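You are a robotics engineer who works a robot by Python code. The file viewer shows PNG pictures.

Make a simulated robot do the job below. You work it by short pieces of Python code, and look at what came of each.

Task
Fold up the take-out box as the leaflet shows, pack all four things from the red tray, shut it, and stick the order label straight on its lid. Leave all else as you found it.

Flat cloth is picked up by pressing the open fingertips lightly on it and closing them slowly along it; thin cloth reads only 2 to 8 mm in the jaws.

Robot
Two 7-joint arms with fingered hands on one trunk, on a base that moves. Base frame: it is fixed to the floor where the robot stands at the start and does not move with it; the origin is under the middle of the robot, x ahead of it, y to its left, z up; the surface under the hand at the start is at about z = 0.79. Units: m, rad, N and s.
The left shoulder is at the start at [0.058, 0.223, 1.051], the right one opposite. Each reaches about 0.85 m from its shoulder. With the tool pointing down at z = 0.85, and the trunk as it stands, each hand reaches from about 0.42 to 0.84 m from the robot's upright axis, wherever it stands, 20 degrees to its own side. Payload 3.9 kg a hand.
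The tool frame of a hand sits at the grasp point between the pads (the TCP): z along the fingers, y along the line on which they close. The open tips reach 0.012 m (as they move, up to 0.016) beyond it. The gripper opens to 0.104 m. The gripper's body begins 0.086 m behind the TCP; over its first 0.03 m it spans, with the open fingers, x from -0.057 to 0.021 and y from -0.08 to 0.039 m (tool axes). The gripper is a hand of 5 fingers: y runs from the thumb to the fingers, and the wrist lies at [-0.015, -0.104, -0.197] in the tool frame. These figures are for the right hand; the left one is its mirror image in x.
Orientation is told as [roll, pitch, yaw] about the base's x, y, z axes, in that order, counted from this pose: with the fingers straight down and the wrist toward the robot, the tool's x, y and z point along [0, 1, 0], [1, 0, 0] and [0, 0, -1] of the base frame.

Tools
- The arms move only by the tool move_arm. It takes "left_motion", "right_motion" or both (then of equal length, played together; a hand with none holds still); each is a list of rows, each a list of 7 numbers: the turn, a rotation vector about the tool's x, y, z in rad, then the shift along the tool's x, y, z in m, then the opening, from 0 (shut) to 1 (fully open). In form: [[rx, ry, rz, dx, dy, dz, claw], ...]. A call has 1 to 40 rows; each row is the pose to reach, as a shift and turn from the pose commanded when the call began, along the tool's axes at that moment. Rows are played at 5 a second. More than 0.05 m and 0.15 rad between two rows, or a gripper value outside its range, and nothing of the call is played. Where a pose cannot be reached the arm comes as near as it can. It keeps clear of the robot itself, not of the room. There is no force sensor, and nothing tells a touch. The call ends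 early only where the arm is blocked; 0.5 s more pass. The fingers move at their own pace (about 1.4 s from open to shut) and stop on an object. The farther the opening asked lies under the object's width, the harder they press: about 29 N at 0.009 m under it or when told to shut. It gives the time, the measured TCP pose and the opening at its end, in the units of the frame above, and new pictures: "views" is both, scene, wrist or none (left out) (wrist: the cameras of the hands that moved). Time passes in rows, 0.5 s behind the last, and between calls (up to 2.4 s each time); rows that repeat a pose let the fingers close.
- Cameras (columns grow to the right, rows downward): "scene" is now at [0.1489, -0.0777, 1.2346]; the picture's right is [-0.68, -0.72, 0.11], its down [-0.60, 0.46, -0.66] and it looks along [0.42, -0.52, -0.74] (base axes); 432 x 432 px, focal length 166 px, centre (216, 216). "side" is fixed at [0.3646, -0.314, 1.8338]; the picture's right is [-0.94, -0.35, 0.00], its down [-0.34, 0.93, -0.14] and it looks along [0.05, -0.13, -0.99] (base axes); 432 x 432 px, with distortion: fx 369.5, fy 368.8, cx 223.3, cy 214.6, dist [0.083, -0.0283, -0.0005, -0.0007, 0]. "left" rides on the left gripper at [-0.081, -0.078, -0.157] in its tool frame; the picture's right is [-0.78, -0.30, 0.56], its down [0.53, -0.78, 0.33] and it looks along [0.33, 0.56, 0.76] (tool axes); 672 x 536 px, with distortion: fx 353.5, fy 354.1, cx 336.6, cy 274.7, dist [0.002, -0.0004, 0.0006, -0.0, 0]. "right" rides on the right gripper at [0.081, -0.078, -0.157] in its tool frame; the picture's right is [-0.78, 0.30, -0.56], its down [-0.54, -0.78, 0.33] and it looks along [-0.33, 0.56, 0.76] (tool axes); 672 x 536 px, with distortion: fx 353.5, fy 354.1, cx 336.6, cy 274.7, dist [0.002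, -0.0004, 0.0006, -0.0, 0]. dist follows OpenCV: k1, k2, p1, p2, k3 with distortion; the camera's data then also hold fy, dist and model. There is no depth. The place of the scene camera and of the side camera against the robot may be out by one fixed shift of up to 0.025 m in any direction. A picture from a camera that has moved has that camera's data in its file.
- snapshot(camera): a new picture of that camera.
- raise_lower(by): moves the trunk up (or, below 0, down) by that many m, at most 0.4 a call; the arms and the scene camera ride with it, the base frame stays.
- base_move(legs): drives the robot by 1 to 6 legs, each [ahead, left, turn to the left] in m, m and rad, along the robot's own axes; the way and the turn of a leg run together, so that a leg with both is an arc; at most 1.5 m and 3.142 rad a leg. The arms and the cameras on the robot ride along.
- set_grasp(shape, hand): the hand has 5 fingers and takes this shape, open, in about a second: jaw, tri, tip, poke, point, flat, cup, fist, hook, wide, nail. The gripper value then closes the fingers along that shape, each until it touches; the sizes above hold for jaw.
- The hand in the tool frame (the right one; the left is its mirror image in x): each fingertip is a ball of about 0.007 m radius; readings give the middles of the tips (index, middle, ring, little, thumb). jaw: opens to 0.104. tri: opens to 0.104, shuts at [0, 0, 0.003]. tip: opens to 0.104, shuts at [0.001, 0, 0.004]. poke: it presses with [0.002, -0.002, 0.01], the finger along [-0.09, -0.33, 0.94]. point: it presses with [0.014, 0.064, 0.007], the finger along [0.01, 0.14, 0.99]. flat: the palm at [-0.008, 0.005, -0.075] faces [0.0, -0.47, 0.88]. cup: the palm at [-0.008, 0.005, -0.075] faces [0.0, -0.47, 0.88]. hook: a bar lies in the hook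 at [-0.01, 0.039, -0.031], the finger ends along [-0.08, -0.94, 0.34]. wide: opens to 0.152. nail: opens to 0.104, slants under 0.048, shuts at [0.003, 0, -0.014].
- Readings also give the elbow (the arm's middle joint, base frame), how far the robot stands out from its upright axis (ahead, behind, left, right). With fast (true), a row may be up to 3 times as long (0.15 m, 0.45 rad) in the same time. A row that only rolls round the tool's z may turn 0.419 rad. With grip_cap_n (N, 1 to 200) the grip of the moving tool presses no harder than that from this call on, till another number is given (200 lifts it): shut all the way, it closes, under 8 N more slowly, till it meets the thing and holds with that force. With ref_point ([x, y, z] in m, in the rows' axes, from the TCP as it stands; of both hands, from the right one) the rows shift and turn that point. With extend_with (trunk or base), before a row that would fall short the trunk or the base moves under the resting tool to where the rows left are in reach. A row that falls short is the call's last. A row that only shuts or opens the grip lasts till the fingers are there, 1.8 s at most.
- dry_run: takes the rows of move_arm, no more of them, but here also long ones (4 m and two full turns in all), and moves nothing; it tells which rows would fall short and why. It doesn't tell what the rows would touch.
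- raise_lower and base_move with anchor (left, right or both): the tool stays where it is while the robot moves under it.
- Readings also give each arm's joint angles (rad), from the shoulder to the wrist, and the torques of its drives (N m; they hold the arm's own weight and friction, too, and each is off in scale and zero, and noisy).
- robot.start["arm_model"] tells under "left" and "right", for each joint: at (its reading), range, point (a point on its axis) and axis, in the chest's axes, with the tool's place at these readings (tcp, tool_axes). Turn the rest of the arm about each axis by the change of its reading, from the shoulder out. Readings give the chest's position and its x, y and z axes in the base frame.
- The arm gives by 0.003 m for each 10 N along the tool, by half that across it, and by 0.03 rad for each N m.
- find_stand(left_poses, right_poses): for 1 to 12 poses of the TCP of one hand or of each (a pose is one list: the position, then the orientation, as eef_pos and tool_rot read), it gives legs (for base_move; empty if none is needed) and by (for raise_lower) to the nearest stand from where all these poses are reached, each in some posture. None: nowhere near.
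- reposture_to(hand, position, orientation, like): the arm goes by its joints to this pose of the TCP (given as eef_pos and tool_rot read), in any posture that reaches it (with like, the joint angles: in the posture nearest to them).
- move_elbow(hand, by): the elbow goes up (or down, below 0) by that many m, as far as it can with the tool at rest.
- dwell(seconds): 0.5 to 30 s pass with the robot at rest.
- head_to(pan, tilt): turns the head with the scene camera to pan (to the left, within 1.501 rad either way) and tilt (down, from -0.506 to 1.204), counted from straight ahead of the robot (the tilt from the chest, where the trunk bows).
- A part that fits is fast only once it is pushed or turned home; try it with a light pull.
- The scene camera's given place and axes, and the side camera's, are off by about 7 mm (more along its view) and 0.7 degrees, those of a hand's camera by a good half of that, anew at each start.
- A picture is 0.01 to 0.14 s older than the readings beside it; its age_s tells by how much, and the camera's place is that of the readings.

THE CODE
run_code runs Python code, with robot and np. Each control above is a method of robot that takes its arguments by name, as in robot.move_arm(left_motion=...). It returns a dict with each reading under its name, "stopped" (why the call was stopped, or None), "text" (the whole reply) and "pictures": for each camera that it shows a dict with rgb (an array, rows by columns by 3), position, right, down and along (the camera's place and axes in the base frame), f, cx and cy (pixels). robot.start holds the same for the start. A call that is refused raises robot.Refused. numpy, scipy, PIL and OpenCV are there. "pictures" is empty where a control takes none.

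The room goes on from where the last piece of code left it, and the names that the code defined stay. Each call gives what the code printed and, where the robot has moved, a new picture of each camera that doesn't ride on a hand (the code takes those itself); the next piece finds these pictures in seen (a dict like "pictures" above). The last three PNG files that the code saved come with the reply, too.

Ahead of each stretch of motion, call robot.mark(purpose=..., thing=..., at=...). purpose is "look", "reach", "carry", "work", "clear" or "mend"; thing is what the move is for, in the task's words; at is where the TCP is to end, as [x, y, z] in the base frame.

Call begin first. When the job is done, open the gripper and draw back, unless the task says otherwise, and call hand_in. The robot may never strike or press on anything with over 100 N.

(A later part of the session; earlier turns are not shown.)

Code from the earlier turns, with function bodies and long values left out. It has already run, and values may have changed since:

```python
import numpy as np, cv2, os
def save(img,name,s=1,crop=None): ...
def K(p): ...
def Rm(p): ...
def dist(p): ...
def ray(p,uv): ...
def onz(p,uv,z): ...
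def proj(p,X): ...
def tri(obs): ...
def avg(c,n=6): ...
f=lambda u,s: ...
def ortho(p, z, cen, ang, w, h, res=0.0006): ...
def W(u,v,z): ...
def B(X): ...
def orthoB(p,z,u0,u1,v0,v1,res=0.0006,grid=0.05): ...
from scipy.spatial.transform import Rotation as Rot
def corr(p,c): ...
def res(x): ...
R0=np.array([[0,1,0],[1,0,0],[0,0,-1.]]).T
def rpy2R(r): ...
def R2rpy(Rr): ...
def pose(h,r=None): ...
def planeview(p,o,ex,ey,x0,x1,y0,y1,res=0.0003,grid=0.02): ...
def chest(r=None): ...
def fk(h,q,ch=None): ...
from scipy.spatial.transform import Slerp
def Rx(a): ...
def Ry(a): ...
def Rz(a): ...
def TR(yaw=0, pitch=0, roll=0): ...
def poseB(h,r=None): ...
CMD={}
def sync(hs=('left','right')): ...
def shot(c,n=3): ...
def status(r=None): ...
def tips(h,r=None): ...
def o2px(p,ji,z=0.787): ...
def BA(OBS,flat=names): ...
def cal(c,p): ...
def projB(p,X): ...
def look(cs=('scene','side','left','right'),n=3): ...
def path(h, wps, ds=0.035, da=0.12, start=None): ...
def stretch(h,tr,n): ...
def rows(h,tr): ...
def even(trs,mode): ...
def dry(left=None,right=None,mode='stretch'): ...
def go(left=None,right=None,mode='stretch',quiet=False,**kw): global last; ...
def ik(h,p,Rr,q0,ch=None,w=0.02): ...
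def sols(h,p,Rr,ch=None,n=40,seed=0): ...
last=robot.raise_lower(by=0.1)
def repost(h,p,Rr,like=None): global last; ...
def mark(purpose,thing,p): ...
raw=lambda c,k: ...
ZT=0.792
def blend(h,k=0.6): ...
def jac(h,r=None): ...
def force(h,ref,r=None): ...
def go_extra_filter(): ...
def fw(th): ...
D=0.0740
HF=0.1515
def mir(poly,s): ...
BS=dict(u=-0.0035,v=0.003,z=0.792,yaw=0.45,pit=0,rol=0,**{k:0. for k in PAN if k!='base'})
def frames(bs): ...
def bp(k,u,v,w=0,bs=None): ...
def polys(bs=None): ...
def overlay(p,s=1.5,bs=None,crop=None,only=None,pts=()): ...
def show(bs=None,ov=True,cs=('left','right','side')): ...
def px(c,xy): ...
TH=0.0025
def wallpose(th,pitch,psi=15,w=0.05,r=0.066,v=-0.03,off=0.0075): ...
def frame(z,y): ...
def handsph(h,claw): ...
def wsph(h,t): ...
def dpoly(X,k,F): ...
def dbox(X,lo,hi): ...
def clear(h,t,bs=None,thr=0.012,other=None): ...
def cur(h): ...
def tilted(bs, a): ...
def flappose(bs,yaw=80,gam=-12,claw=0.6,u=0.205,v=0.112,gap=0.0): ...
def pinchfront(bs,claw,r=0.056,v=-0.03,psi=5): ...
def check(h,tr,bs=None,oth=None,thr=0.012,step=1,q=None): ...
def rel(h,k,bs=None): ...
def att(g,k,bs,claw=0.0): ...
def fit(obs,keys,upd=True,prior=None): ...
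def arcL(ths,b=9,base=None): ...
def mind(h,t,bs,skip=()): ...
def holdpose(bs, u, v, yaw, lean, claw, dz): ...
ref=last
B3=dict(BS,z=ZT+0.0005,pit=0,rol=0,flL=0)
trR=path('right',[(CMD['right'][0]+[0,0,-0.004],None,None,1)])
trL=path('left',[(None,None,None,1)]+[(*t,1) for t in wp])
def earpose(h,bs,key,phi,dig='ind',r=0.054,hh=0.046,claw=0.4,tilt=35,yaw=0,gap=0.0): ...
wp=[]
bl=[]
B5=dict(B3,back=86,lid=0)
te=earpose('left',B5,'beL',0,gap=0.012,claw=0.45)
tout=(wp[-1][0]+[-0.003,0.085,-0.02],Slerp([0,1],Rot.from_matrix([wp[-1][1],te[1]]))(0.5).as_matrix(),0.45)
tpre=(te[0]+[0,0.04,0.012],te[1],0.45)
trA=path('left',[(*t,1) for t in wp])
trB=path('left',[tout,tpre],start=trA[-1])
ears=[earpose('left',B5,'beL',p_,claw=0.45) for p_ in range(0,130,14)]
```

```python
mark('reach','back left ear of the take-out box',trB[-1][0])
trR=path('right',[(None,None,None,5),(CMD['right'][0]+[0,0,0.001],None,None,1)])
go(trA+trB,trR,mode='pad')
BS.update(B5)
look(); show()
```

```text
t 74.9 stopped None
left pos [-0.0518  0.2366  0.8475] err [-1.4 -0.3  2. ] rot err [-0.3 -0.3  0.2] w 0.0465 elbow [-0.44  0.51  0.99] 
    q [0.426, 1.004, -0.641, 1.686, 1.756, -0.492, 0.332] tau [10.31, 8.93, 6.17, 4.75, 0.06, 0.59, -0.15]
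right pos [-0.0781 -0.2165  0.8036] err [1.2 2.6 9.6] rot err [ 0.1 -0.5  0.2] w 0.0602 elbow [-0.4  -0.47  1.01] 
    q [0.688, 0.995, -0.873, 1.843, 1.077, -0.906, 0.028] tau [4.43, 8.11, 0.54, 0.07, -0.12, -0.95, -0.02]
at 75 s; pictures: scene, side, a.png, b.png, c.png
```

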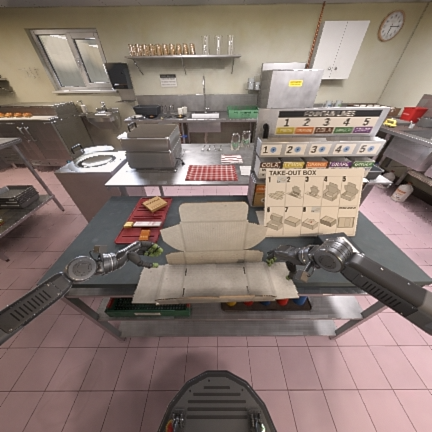

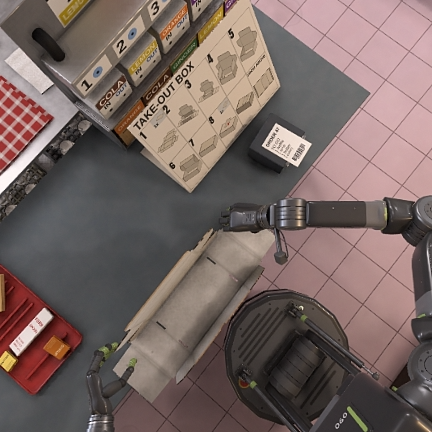

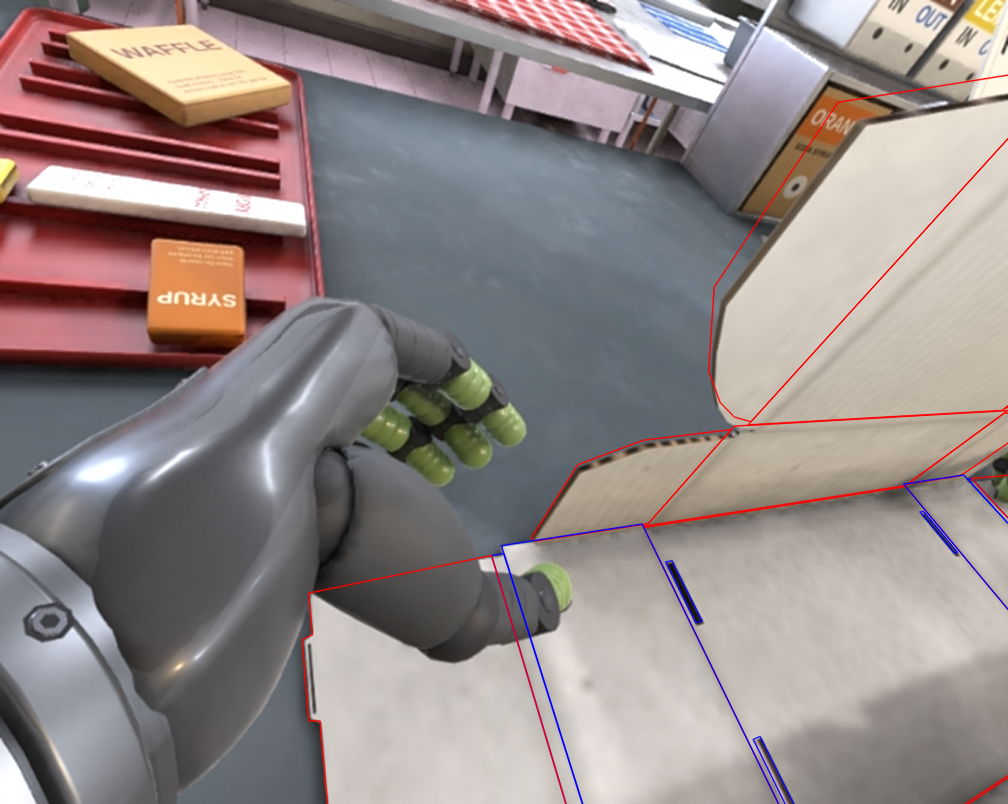

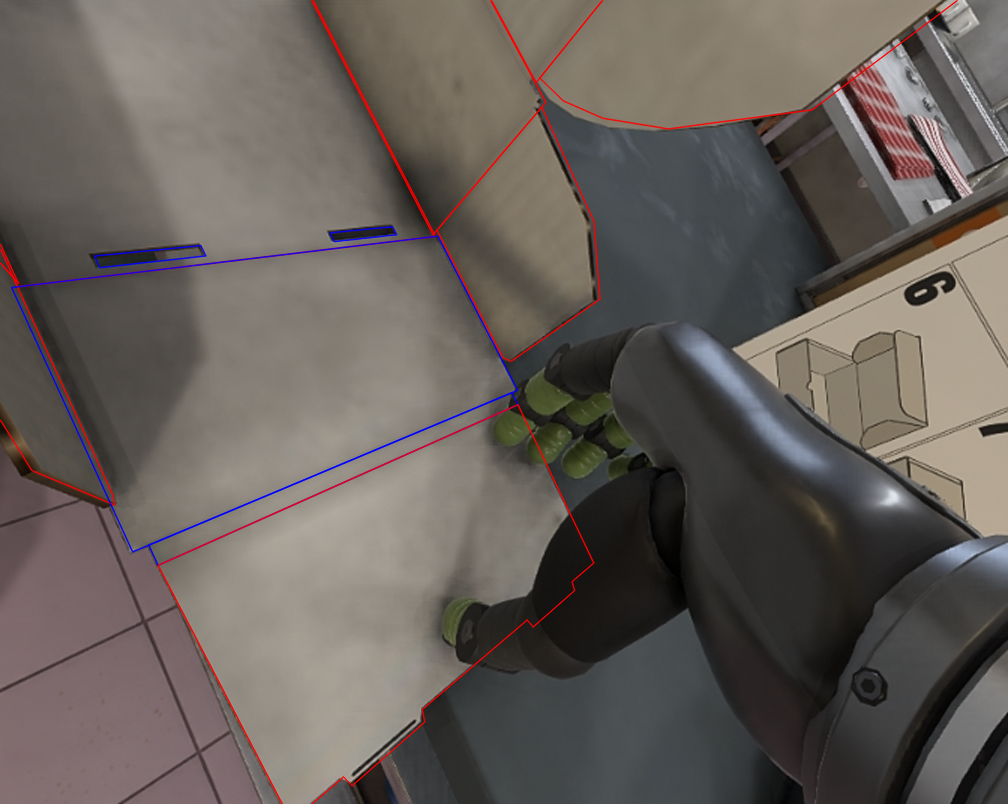

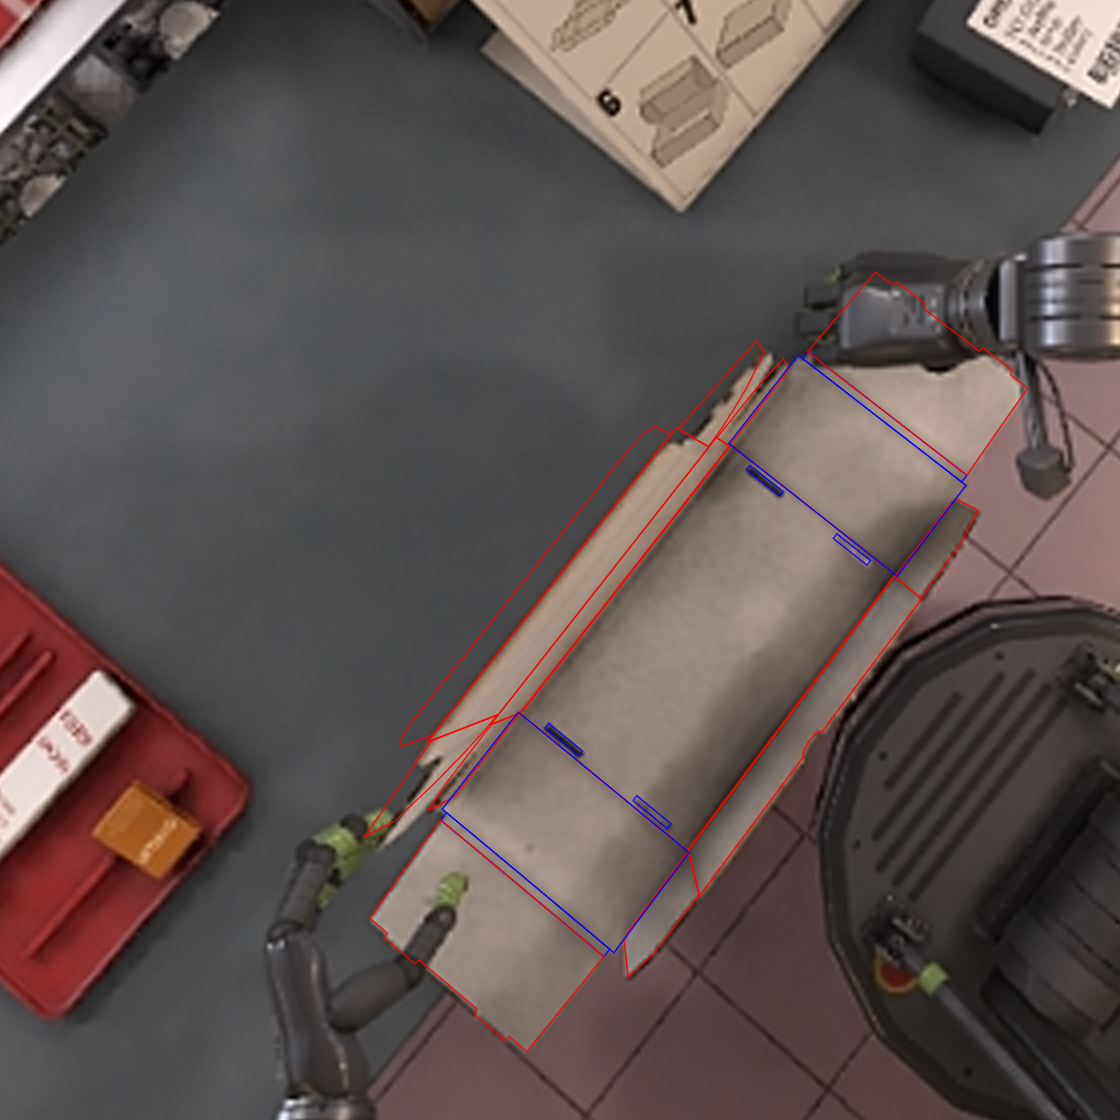

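```python
BS.update(back=87,lid=2.5)
phis=[0,14,28,42,56,70,84,98,110,120,126]
ears=[earpose('left',dict(BS,back=np.interp(p_,[0,40,70,110],[87,92,91,85])),'beL',p_,claw=0.45,hh=0.048) for p_ in phis]
te=earpose('left',BS,'beL',0,gap=0.008,claw=0.45,hh=0.048)
trL=path('left',[(*te,2)]+[(*t,1) for t in ears])
mark('work','back left ear of the take-out box',trL[-1][0])
go(trL)
BS.update(beL=126,back=85)
look(); show()
```

```text
t 78.8 stopped None
left pos [-0.1182  0.1177  0.8424] err [-0.7  1.1  1.2] rot err [-0.2 -0.3 -0. ] w 0.0471 elbow [-0.46  0.48  0.94] 
    q [0.276, 0.846, -0.649, 2.019, 0.871, -0.515, 1.093] tau [8.5, 5.1, 4.71, 5.48, -0.2, 0.96, -0.2]
right pos [-0.0785 -0.2164  0.8036] err [0.8 2.6 9.6] rot err [ 0.2 -0.5  0.2] w 0.0599 elbow [-0.4  -0.47  1.01] 
    q [0.688, 0.993, -0.873, 1.843, 1.077, -0.908, 0.028] tau [4.46, 8.45, 0.64, -0.02, -0.23, -0.96, -0.06]
at 79 s; pictures: scene, side, a.png, b.png, c.png
```

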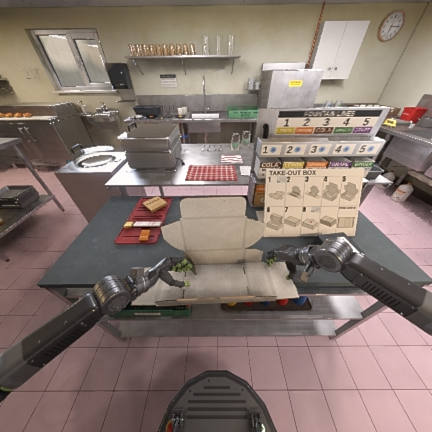

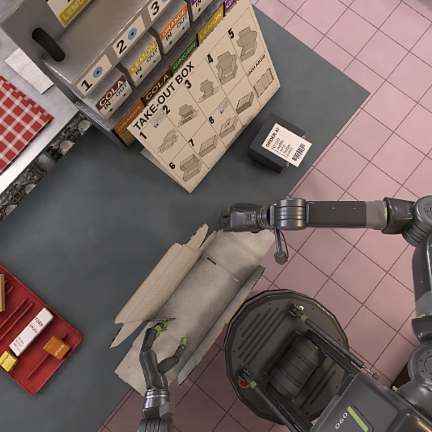

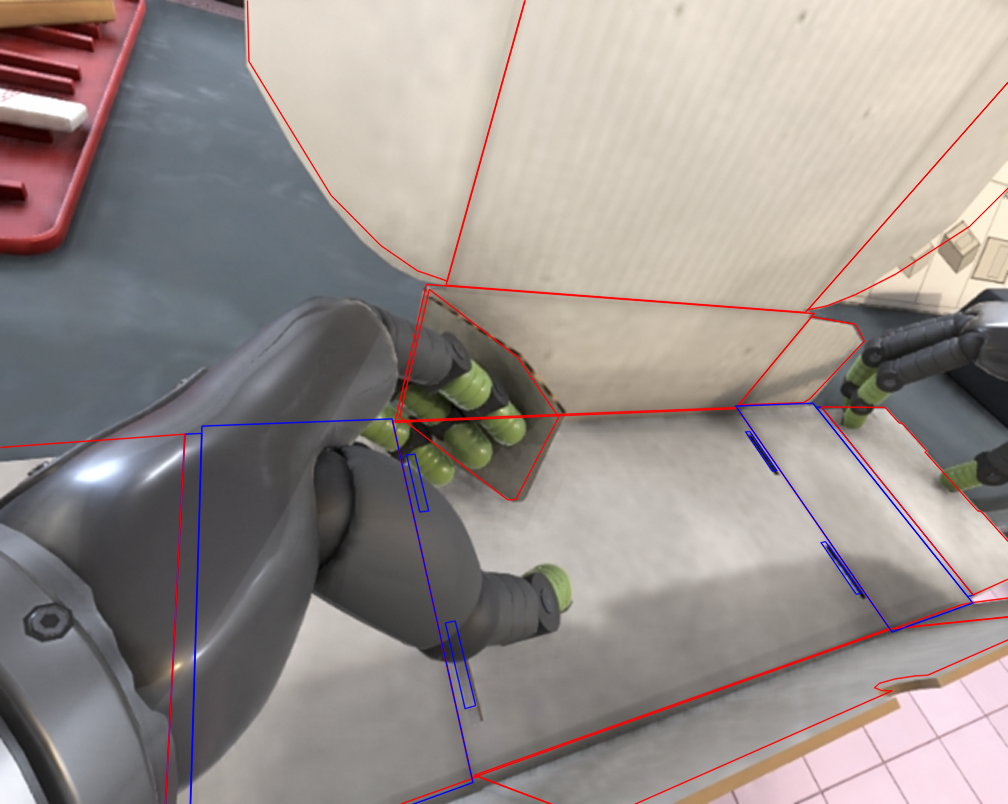

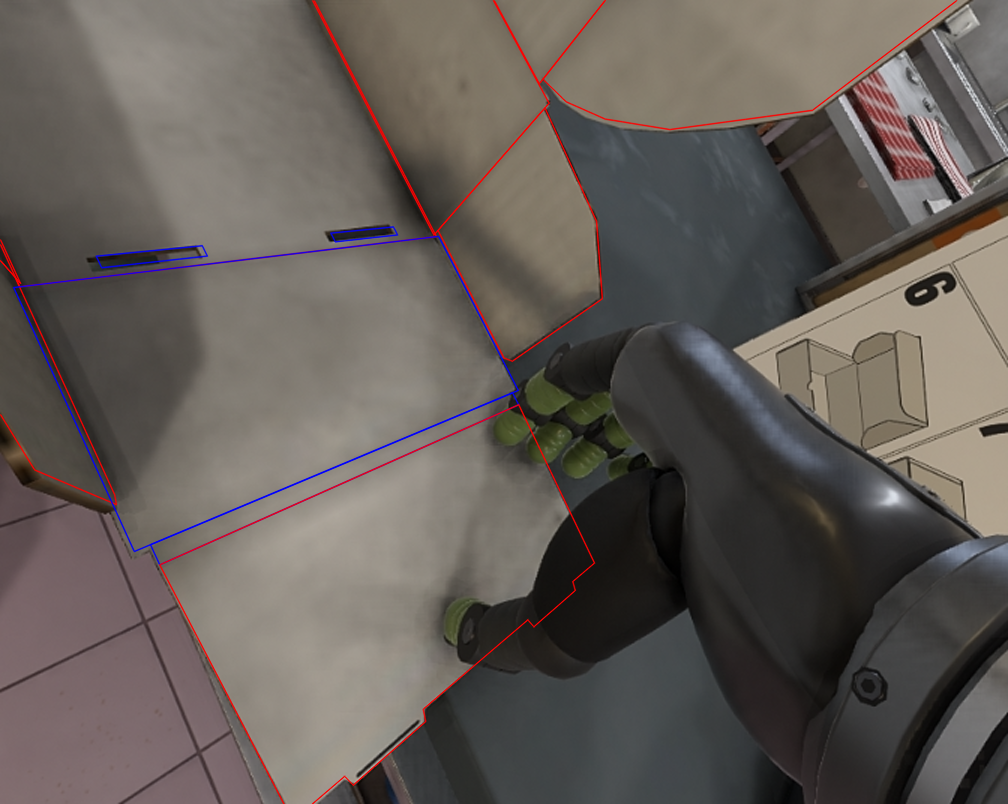

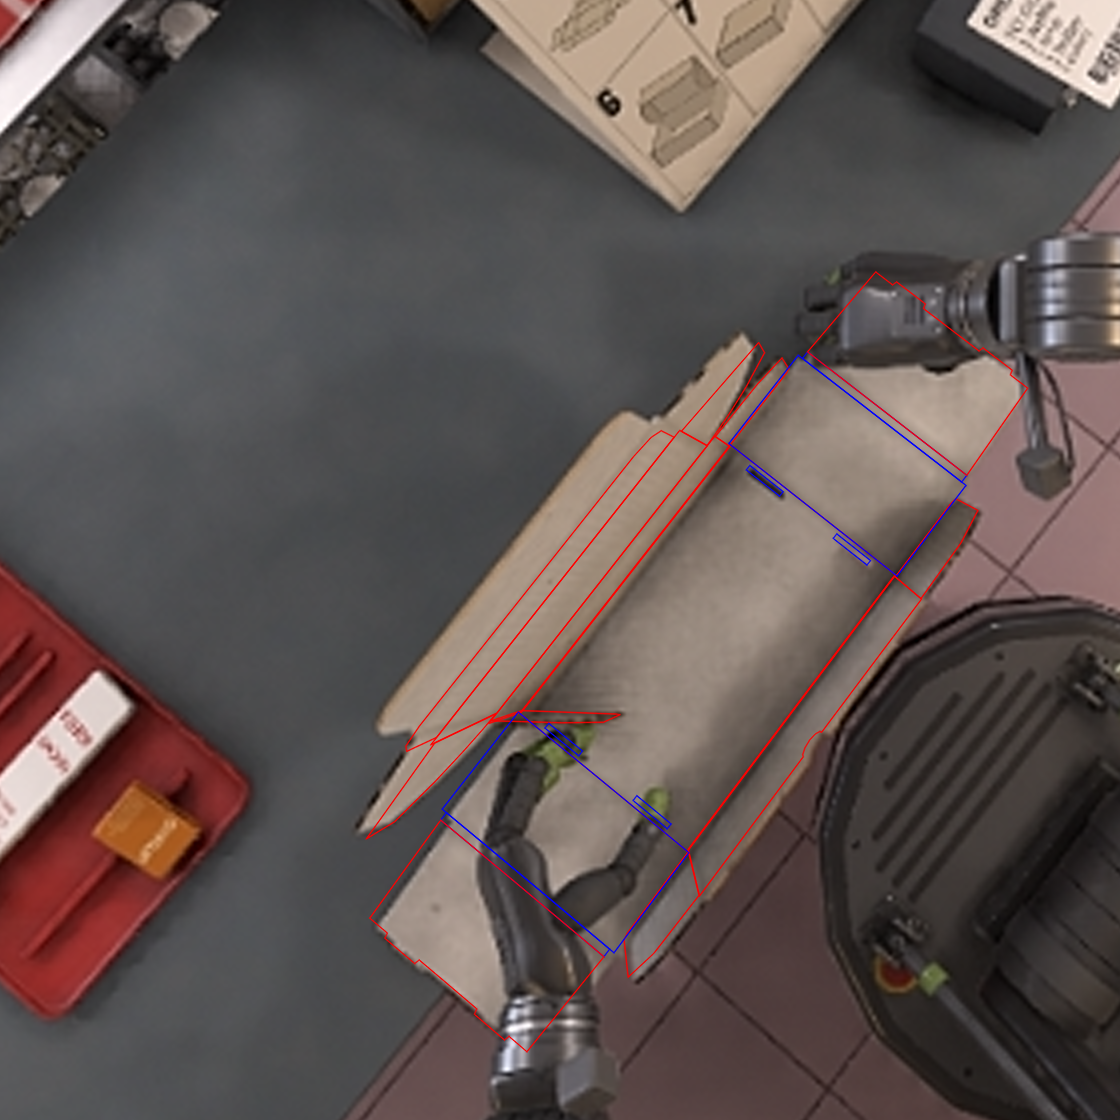

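```python
BS.update(back=87,beL=84,u=-0.114,yaw=2.2,front=76)
def pinchfrontL(bs,claw,r=0.056,v=0.05,psi=-8):
    Rp,tp=frames(bs)['front']
    return (tp+Rp@np.array([-D-r,v,-TH/2]),Rp@Ry(-90)@Rx(psi)@R0,claw)
p,Rr=CMD['left']
tp_=pinchfrontL(BS,0.35); tabove=pinchfrontL(BS,0.35,r=0.105)
mid=Slerp([0,1],Rot.from_matrix([Rr,tp_[1]]))
trL=path('left',[(p+[-0.012,0.03,0.012],None,None,1),(p+[-0.025,0.055,0.045],mid(0.2).as_matrix(),0.4,2),(p+[-0.06,0.02,0.075],mid(0.6).as_matrix(),0.35),tabove,(*pinchfrontL(BS,0.35,r=0.092),1)])
check('left',trL,oth=cur('right')); r=dry(trL)
mark('reach','front wall of the take-out box',tp_[0])
if 'every row' in r['text']: go(trL)
look(); show()
```

```text
0 [-0.129  0.147  0.853]  beL:indT -7,ind2 1,midT 1,mid2 11
  1 [-0.136  0.159  0.87 ]  beL:indT 10
  6 [-0.19   0.113  0.909] IK 0.009 
  7 [-0.203  0.09   0.901] IK 0.008 
  q end [ 0.44  0.39 -1.07  2.48 -0.24 -1.82  1.12]
10 rows: left hand would fall short: row 6, 7, 8, 9, 10 (row 6: joint 4 at its end (1 is at the shoulder); short by 0.004 m and 0.017 rad; another posture of the arm reaches the last pose; with extend_with the robot looks for a place from which the rows are in reach)
left fingertips at the last pose, as now bent (base frame): [[0.341, -0.131, 0.886], [0.346, -0.115, 0.884], [0.351, -0.098, 0.886], [0.356, -0.082, 0.895], [0.285, -0.107, 0.871]]
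at 79 s; pictures: scene, side, a.png, b.png, c.png
```

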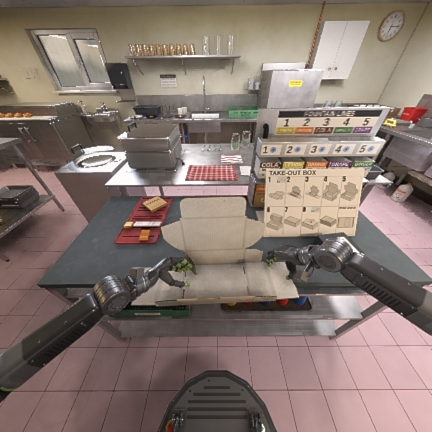

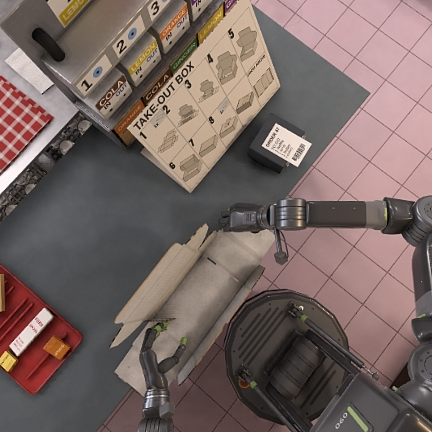

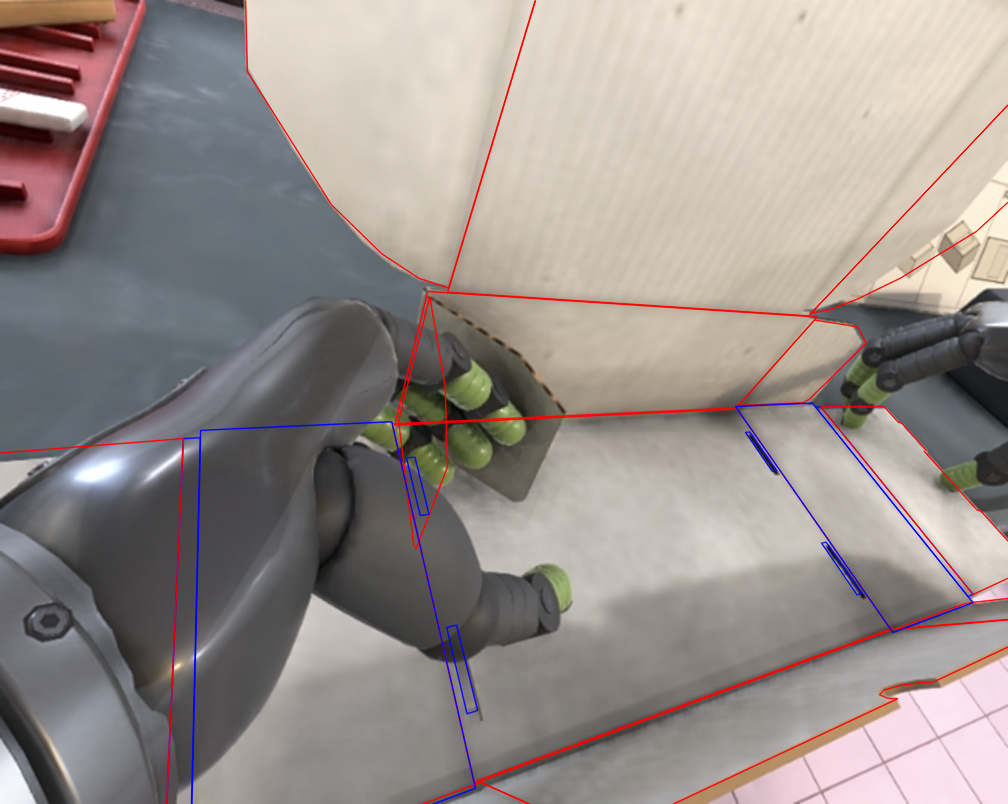

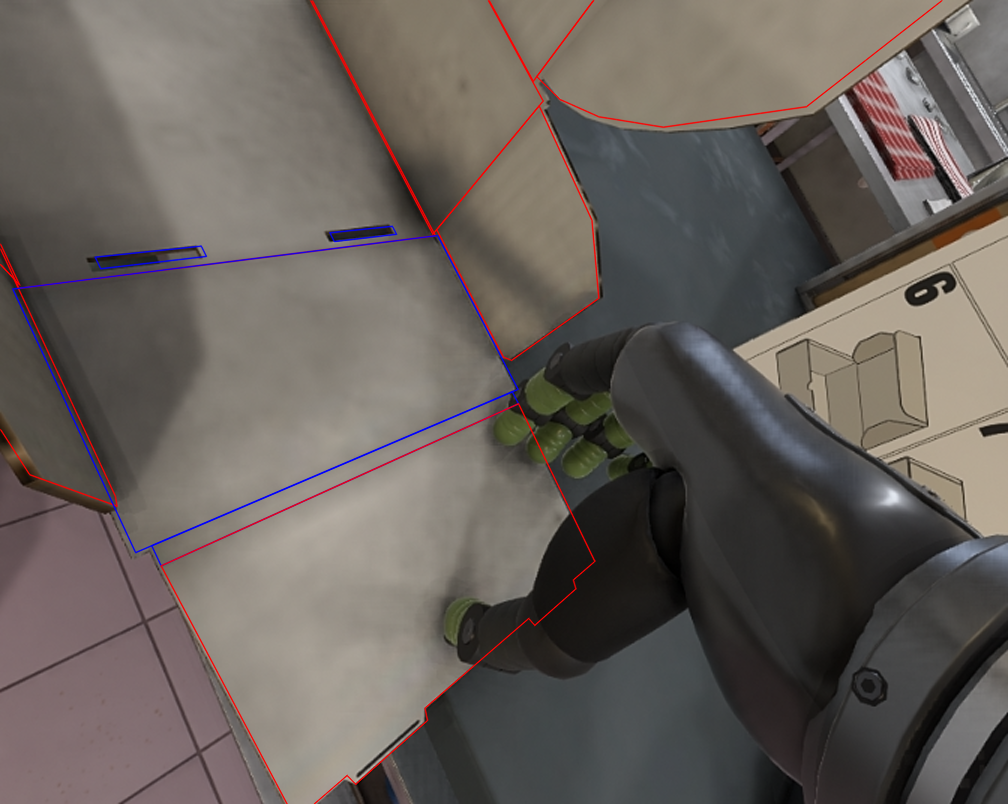

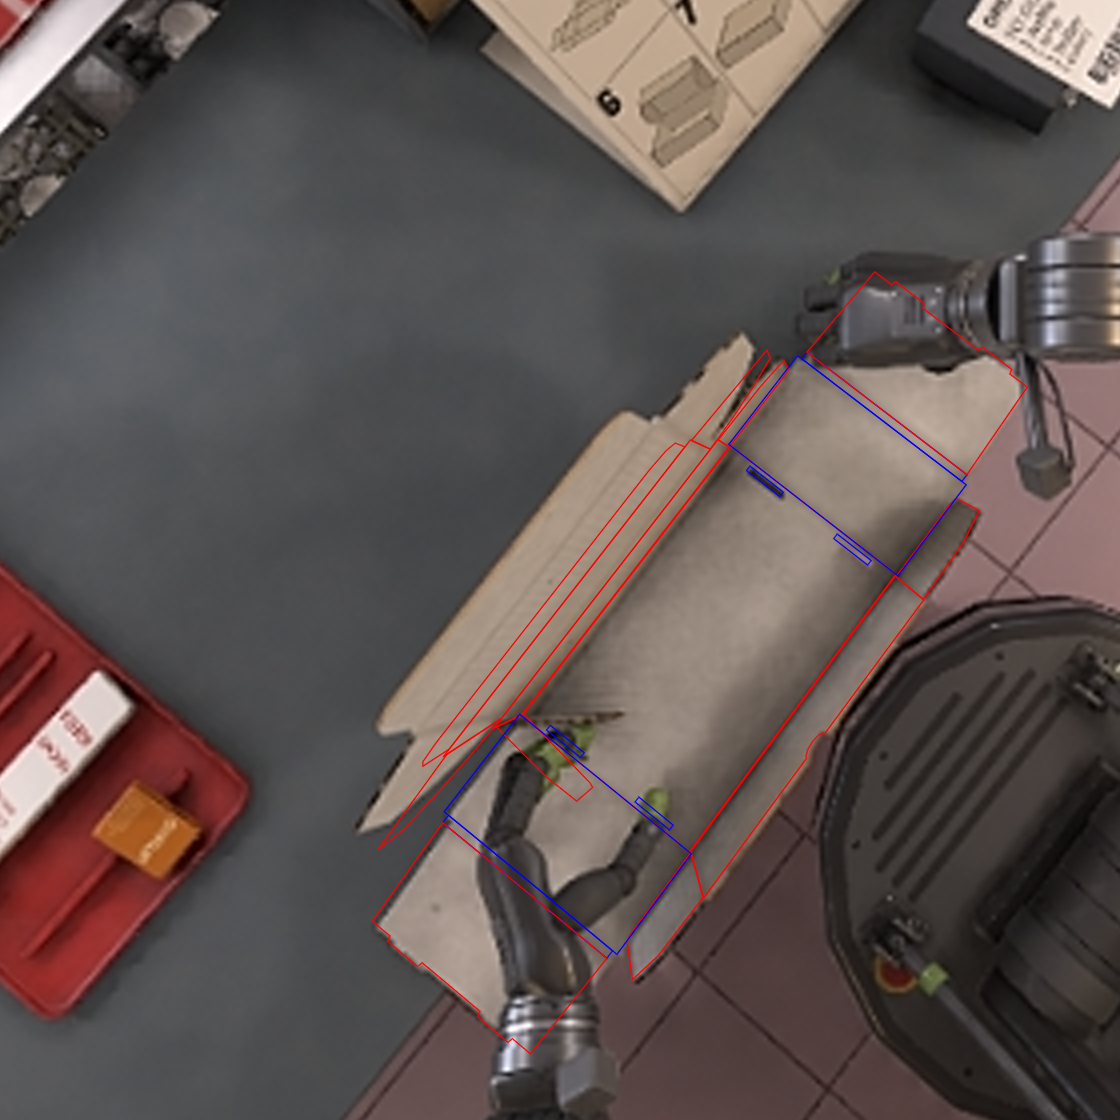

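```python
def pinchfrontL(bs,claw,r=0.056,v=0.05,psi=6,pitch=None):
    Rp,tp=frames(bs)['front']; pitch=90-bs['front'] if pitch is None else pitch
    return (tp+Rp@np.array([-D-r,v,-TH/2]),Rz(bs['yaw'])@Ry(-pitch)@Rx(psi)@R0,claw)
tp_=pinchfrontL(BS,0.35,pitch=6,v=0.04); tabove=pinchfrontL(BS,0.35,r=0.10,pitch=2,v=0.04)
mid=Slerp([0,1],Rot.from_matrix([Rr,tabove[1]]))
trL=path('left',[(p+[-0.012,0.03,0.012],None,None,1),(p+[-0.022,0.052,0.045],mid(0.2).as_matrix(),0.4,2),(p+[-0.04,0.01,0.068],mid(0.65).as_matrix(),0.35),tabove,(*tp_,3)])
check('left',trL,oth=cur('right')); r=dry(trL)
if 'every row' in r['text']: go(trL)
look(); show()
```

```text
0 [-0.129  0.147  0.853]  beL:indT -7,ind2 1,midT 1,mid2 11
  1 [-0.134  0.158  0.87 ]  beL:indT 8
  q end [ 1.25  0.34 -1.74  2.26  0.43 -1.93  1.83]
14 rows: every row is in reach
left fingertips at the last pose, as now bent (base frame): [[0.347, -0.142, 0.846], [0.351, -0.126, 0.847], [0.356, -0.11, 0.853], [0.361, -0.097, 0.867], [0.289, -0.118, 0.841]]
t 82.5 stopped None
left pos [-0.2052  0.0546  0.8453] err [-1.5 -1.9 -0.9] rot err [-0.2 -0.4  0.2] w 0.0368 elbow [-0.22  0.33  1.07] 
    q [1.354, 0.311, -1.845, 2.265, 0.504, -1.89, 1.948] tau [12.21, -1.6, 5.12, 2.95, -0.93, -0.55, -0.11]
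right pos [-0.0782 -0.2167  0.8036] err [1.1 2.3 9.6] rot err [ 0.3 -0.5  0.4] w 0.0601 elbow [-0.4  -0.47  1.01] 
    q [0.689, 0.993, -0.873, 1.843, 1.079, -0.909, 0.026] tau [4.22, 8.85, 0.64, -0.38, -0.47, -1.09, -0.07]
at 83 s; pictures: scene, side, a.png, b.png, c.png
```

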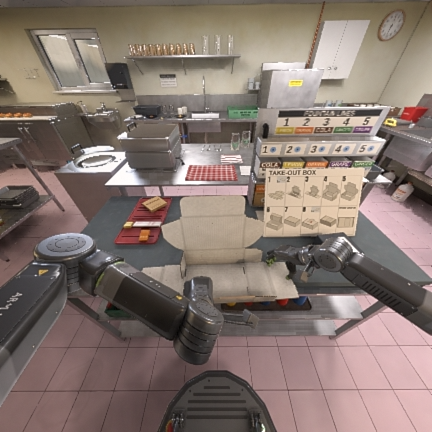

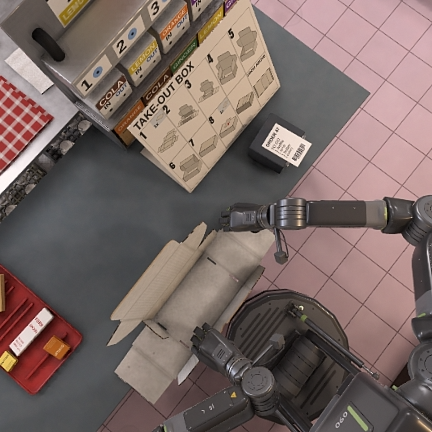

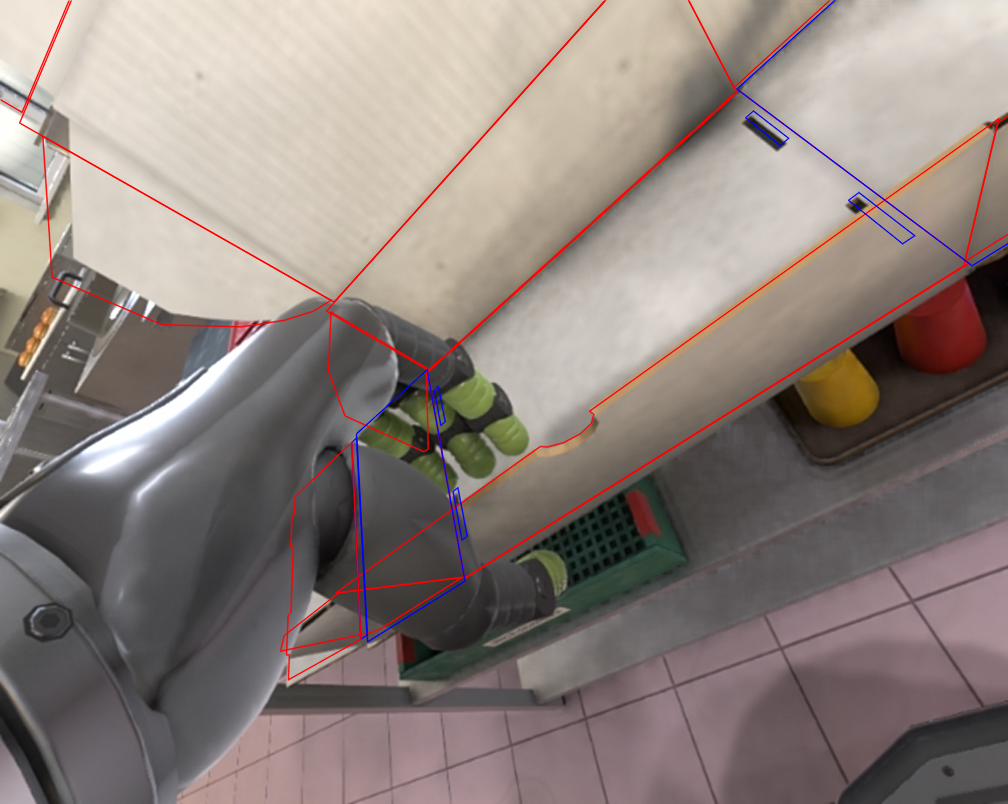

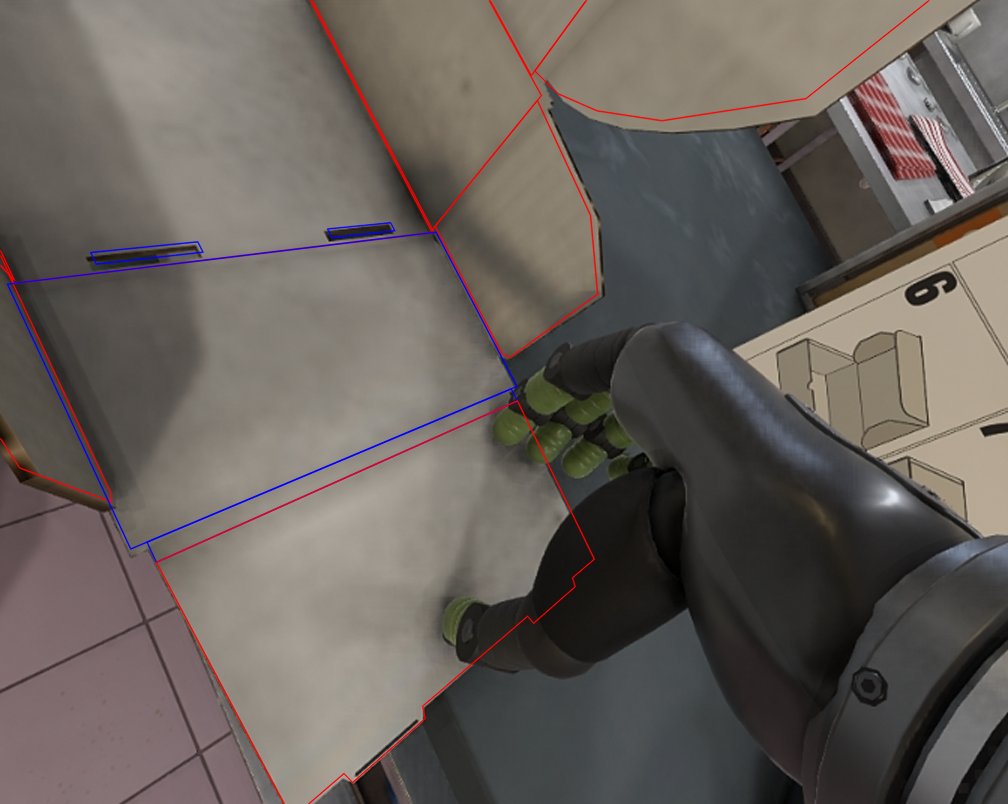

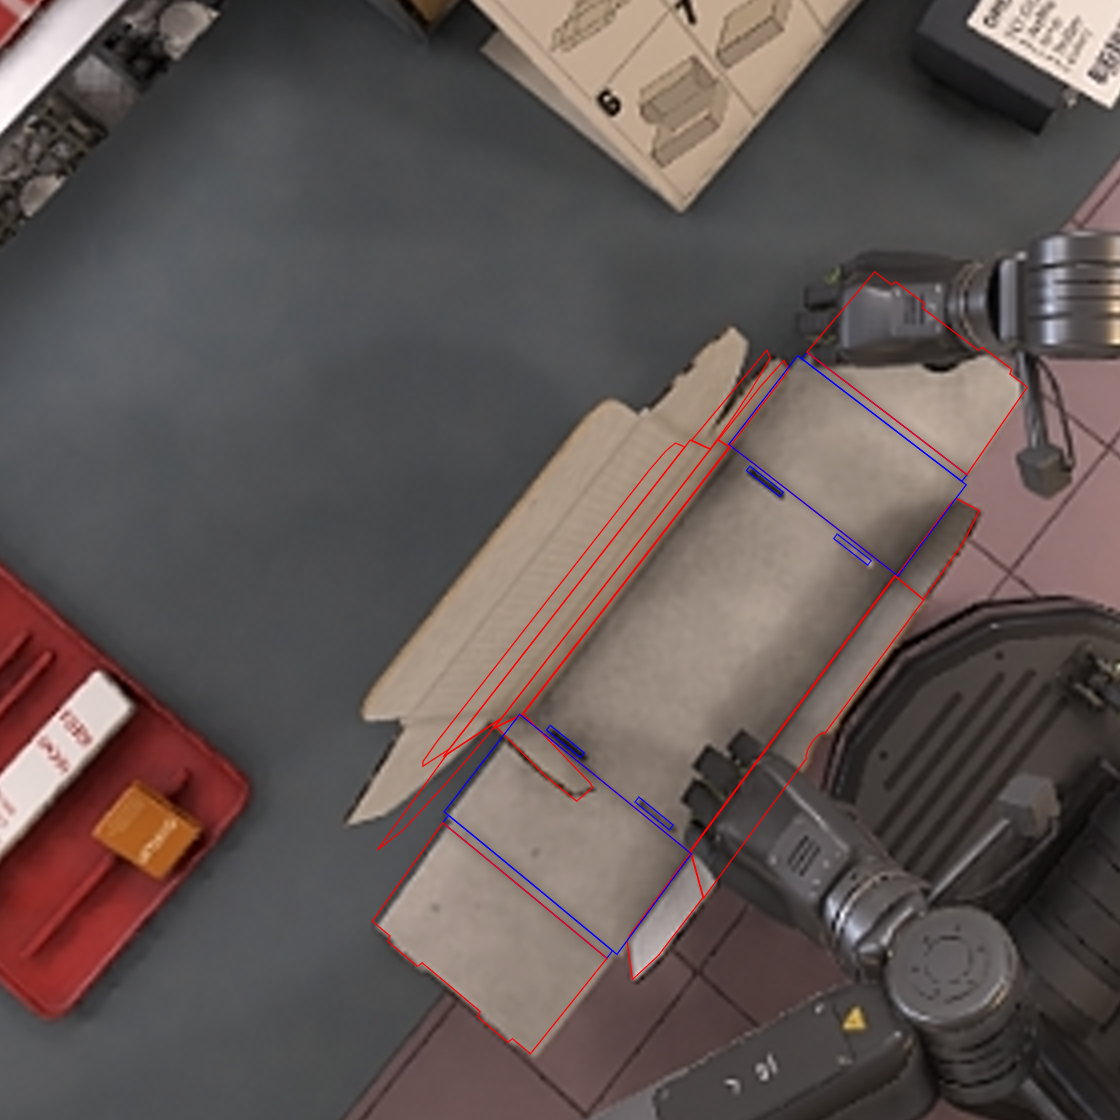

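```python
fit([('right','base',0.039,-0.1115,(358,235)),('right','beR',0.1343,-0.1843,(603,296)),('right','flR',0.2157,-0.1755,(817,114)),
('side','flR',0.265,-0.1755,(731,325)),('side','flL',0.265,0.1755,(345,825)),('side','inL',-0.0684,0.2785,(533,1055)),('side','inL',0.0684,0.2785,(376,922)),('side','feL',-0.1343,0.1843,(634,979)),('side','inR',-0.0684,-0.2785,(1024,389)),('side','beL',0.1343,0.1843,(578,799)),
('left','flL',0.265,0.1755,(73,257)),('left','lid',0.2955,0.1074,(51,108)),('left','base',0.039,-0.1115,(765,132)),('left','front',-HF,-0.0095,(589,412))],['u','v','yaw','front','back','lid','beL'])
mark('reach','front wall of the take-out box',CMD['left'][0])
go(path('left',[(None,None,0.0,1)]),grip_cap_n=15,quiet=True)
print(last['left_fingertips'])
G=rel('left','base')
B6=dict(BS,u=-0.080,v=0.025,yaw=0.0)
th=holdpose(dict(B6,z=ZT),0.006,-0.04,88,4,0.6,0.035)
p=CMD['right'][0]
trR=path('right',[(p+[0,0,0.02],None,None,2),(p+[0.0,0,0.05],None,None,1),((-0.075,-0.13,0.85),TR(75),0.6),th])
trL=path('left',[(None,None,0.0,3),(*att(G,'base',B6),5)])
check('right',trR,[BS]*3+[B6]*30,oth=trL); check('left',trL[-1:],B6); r=dry(trL,trR,mode='pad')
```

```text
{'u': -0.1177, 'v': 0.0195, 'yaw': 2.4, 'front': 78.1, 'back': 77.3, 'lid': 5.5, 'beL': 87.1} res [-1.9 -2.9  1.7 -2.4  0.4 -3.3  1.2  0.3  0.8 -0.5  0.7  0.5  0.3  0.7
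  0.2  0.4  1.6 -0.1 -2.4 -1.9 -1.1 -1.8 -1.5 -3.4  3.5 -1.4  0.9 -0.5]
[[-0.0086, 0.0034, 0.0043], [0.0111, 0.0054, 0.0027], [0.0269, 0.0029, 0.0007], [0.0423, 0.0019, -0.0127], [-0.0007, -0.0095, 0.0021]]
  0 [-0.079 -0.219  0.804]  soR:indT 11; spR:indT 6; inR:indT 1,midT 1,thT 2,ringT 5; table:indT 4,midT 4,thT 5,ringT 7
  1 [-0.079 -0.219  0.814]  inR:indT 11,midT 11,thT 12
  q end [ 1.01  0.44 -1.03  1.43  1.47 -1.27 -0.75]
  0 [-0.164  0.066  0.846]  front:thT -2,indT 0,midT 0,ringT 1
  q end [ 1.4   0.39 -1.84  2.19  0.51 -1.72  1.83]
13 rows: every row is in reach
left fingertips at the last pose, as now bent (base frame): [[0.361, -0.141, 0.842], [0.368, -0.123, 0.846], [0.371, -0.108, 0.849], [0.373, -0.093, 0.863], [0.351, -0.13, 0.843]]
right fingertips at the last pose, as now bent (base frame): [[0.426, -0.201, 0.823], [0.443, -0.207, 0.823], [0.458, -0.212, 0.825], [0.474, -0.217, 0.836], [0.406, -0.276, 0.825]]
at 85 s; pictures: scene, side
```

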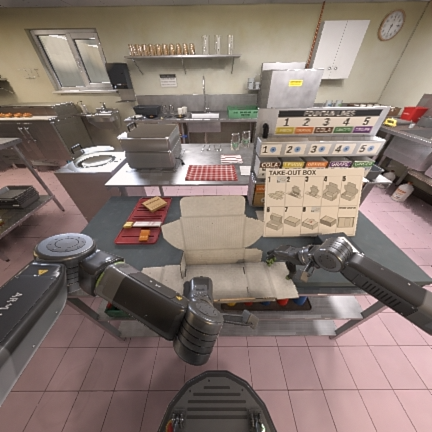

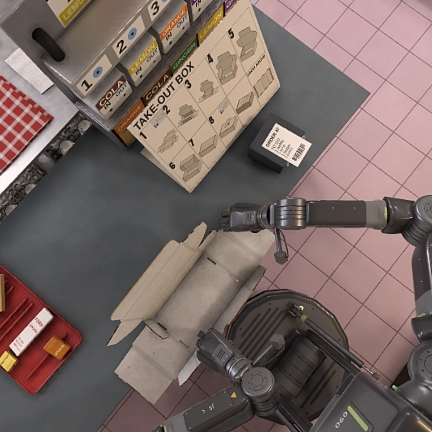

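```python
mark('carry','take-out box',trL[-1][0])
go(trL,trR,mode='pad')
BS.update(B6)
look(); show()
```

```text
t 87.9 stopped None
left pos [-0.1646  0.065   0.8472] err [-0.2 -0.6  1. ] rot err [-0.2  0.  -0.1] w 0.0 elbow [-0.22  0.35  1.09] 
    q [1.408, 0.394, -1.84, 2.206, 0.508, -1.73, 1.834] tau [12.17, -0.32, 4.77, 2.69, -0.86, -0.28, -0.04]
right pos [-0.0745 -0.0144  0.8268] err [-0.5  0.6 -0.2] rot err [-0.1  0.  -0. ] w 0.0614 elbow [-0.27 -0.33  0.99] 
    q [1.014, 0.442, -1.045, 1.45, 1.471, -1.262, -0.731] tau [16.01, 1.25, 5.61, 2.47, 0.5, 0.89, 0.05]
at 88 s; pictures: scene, side, a.png, b.png, c.png
```

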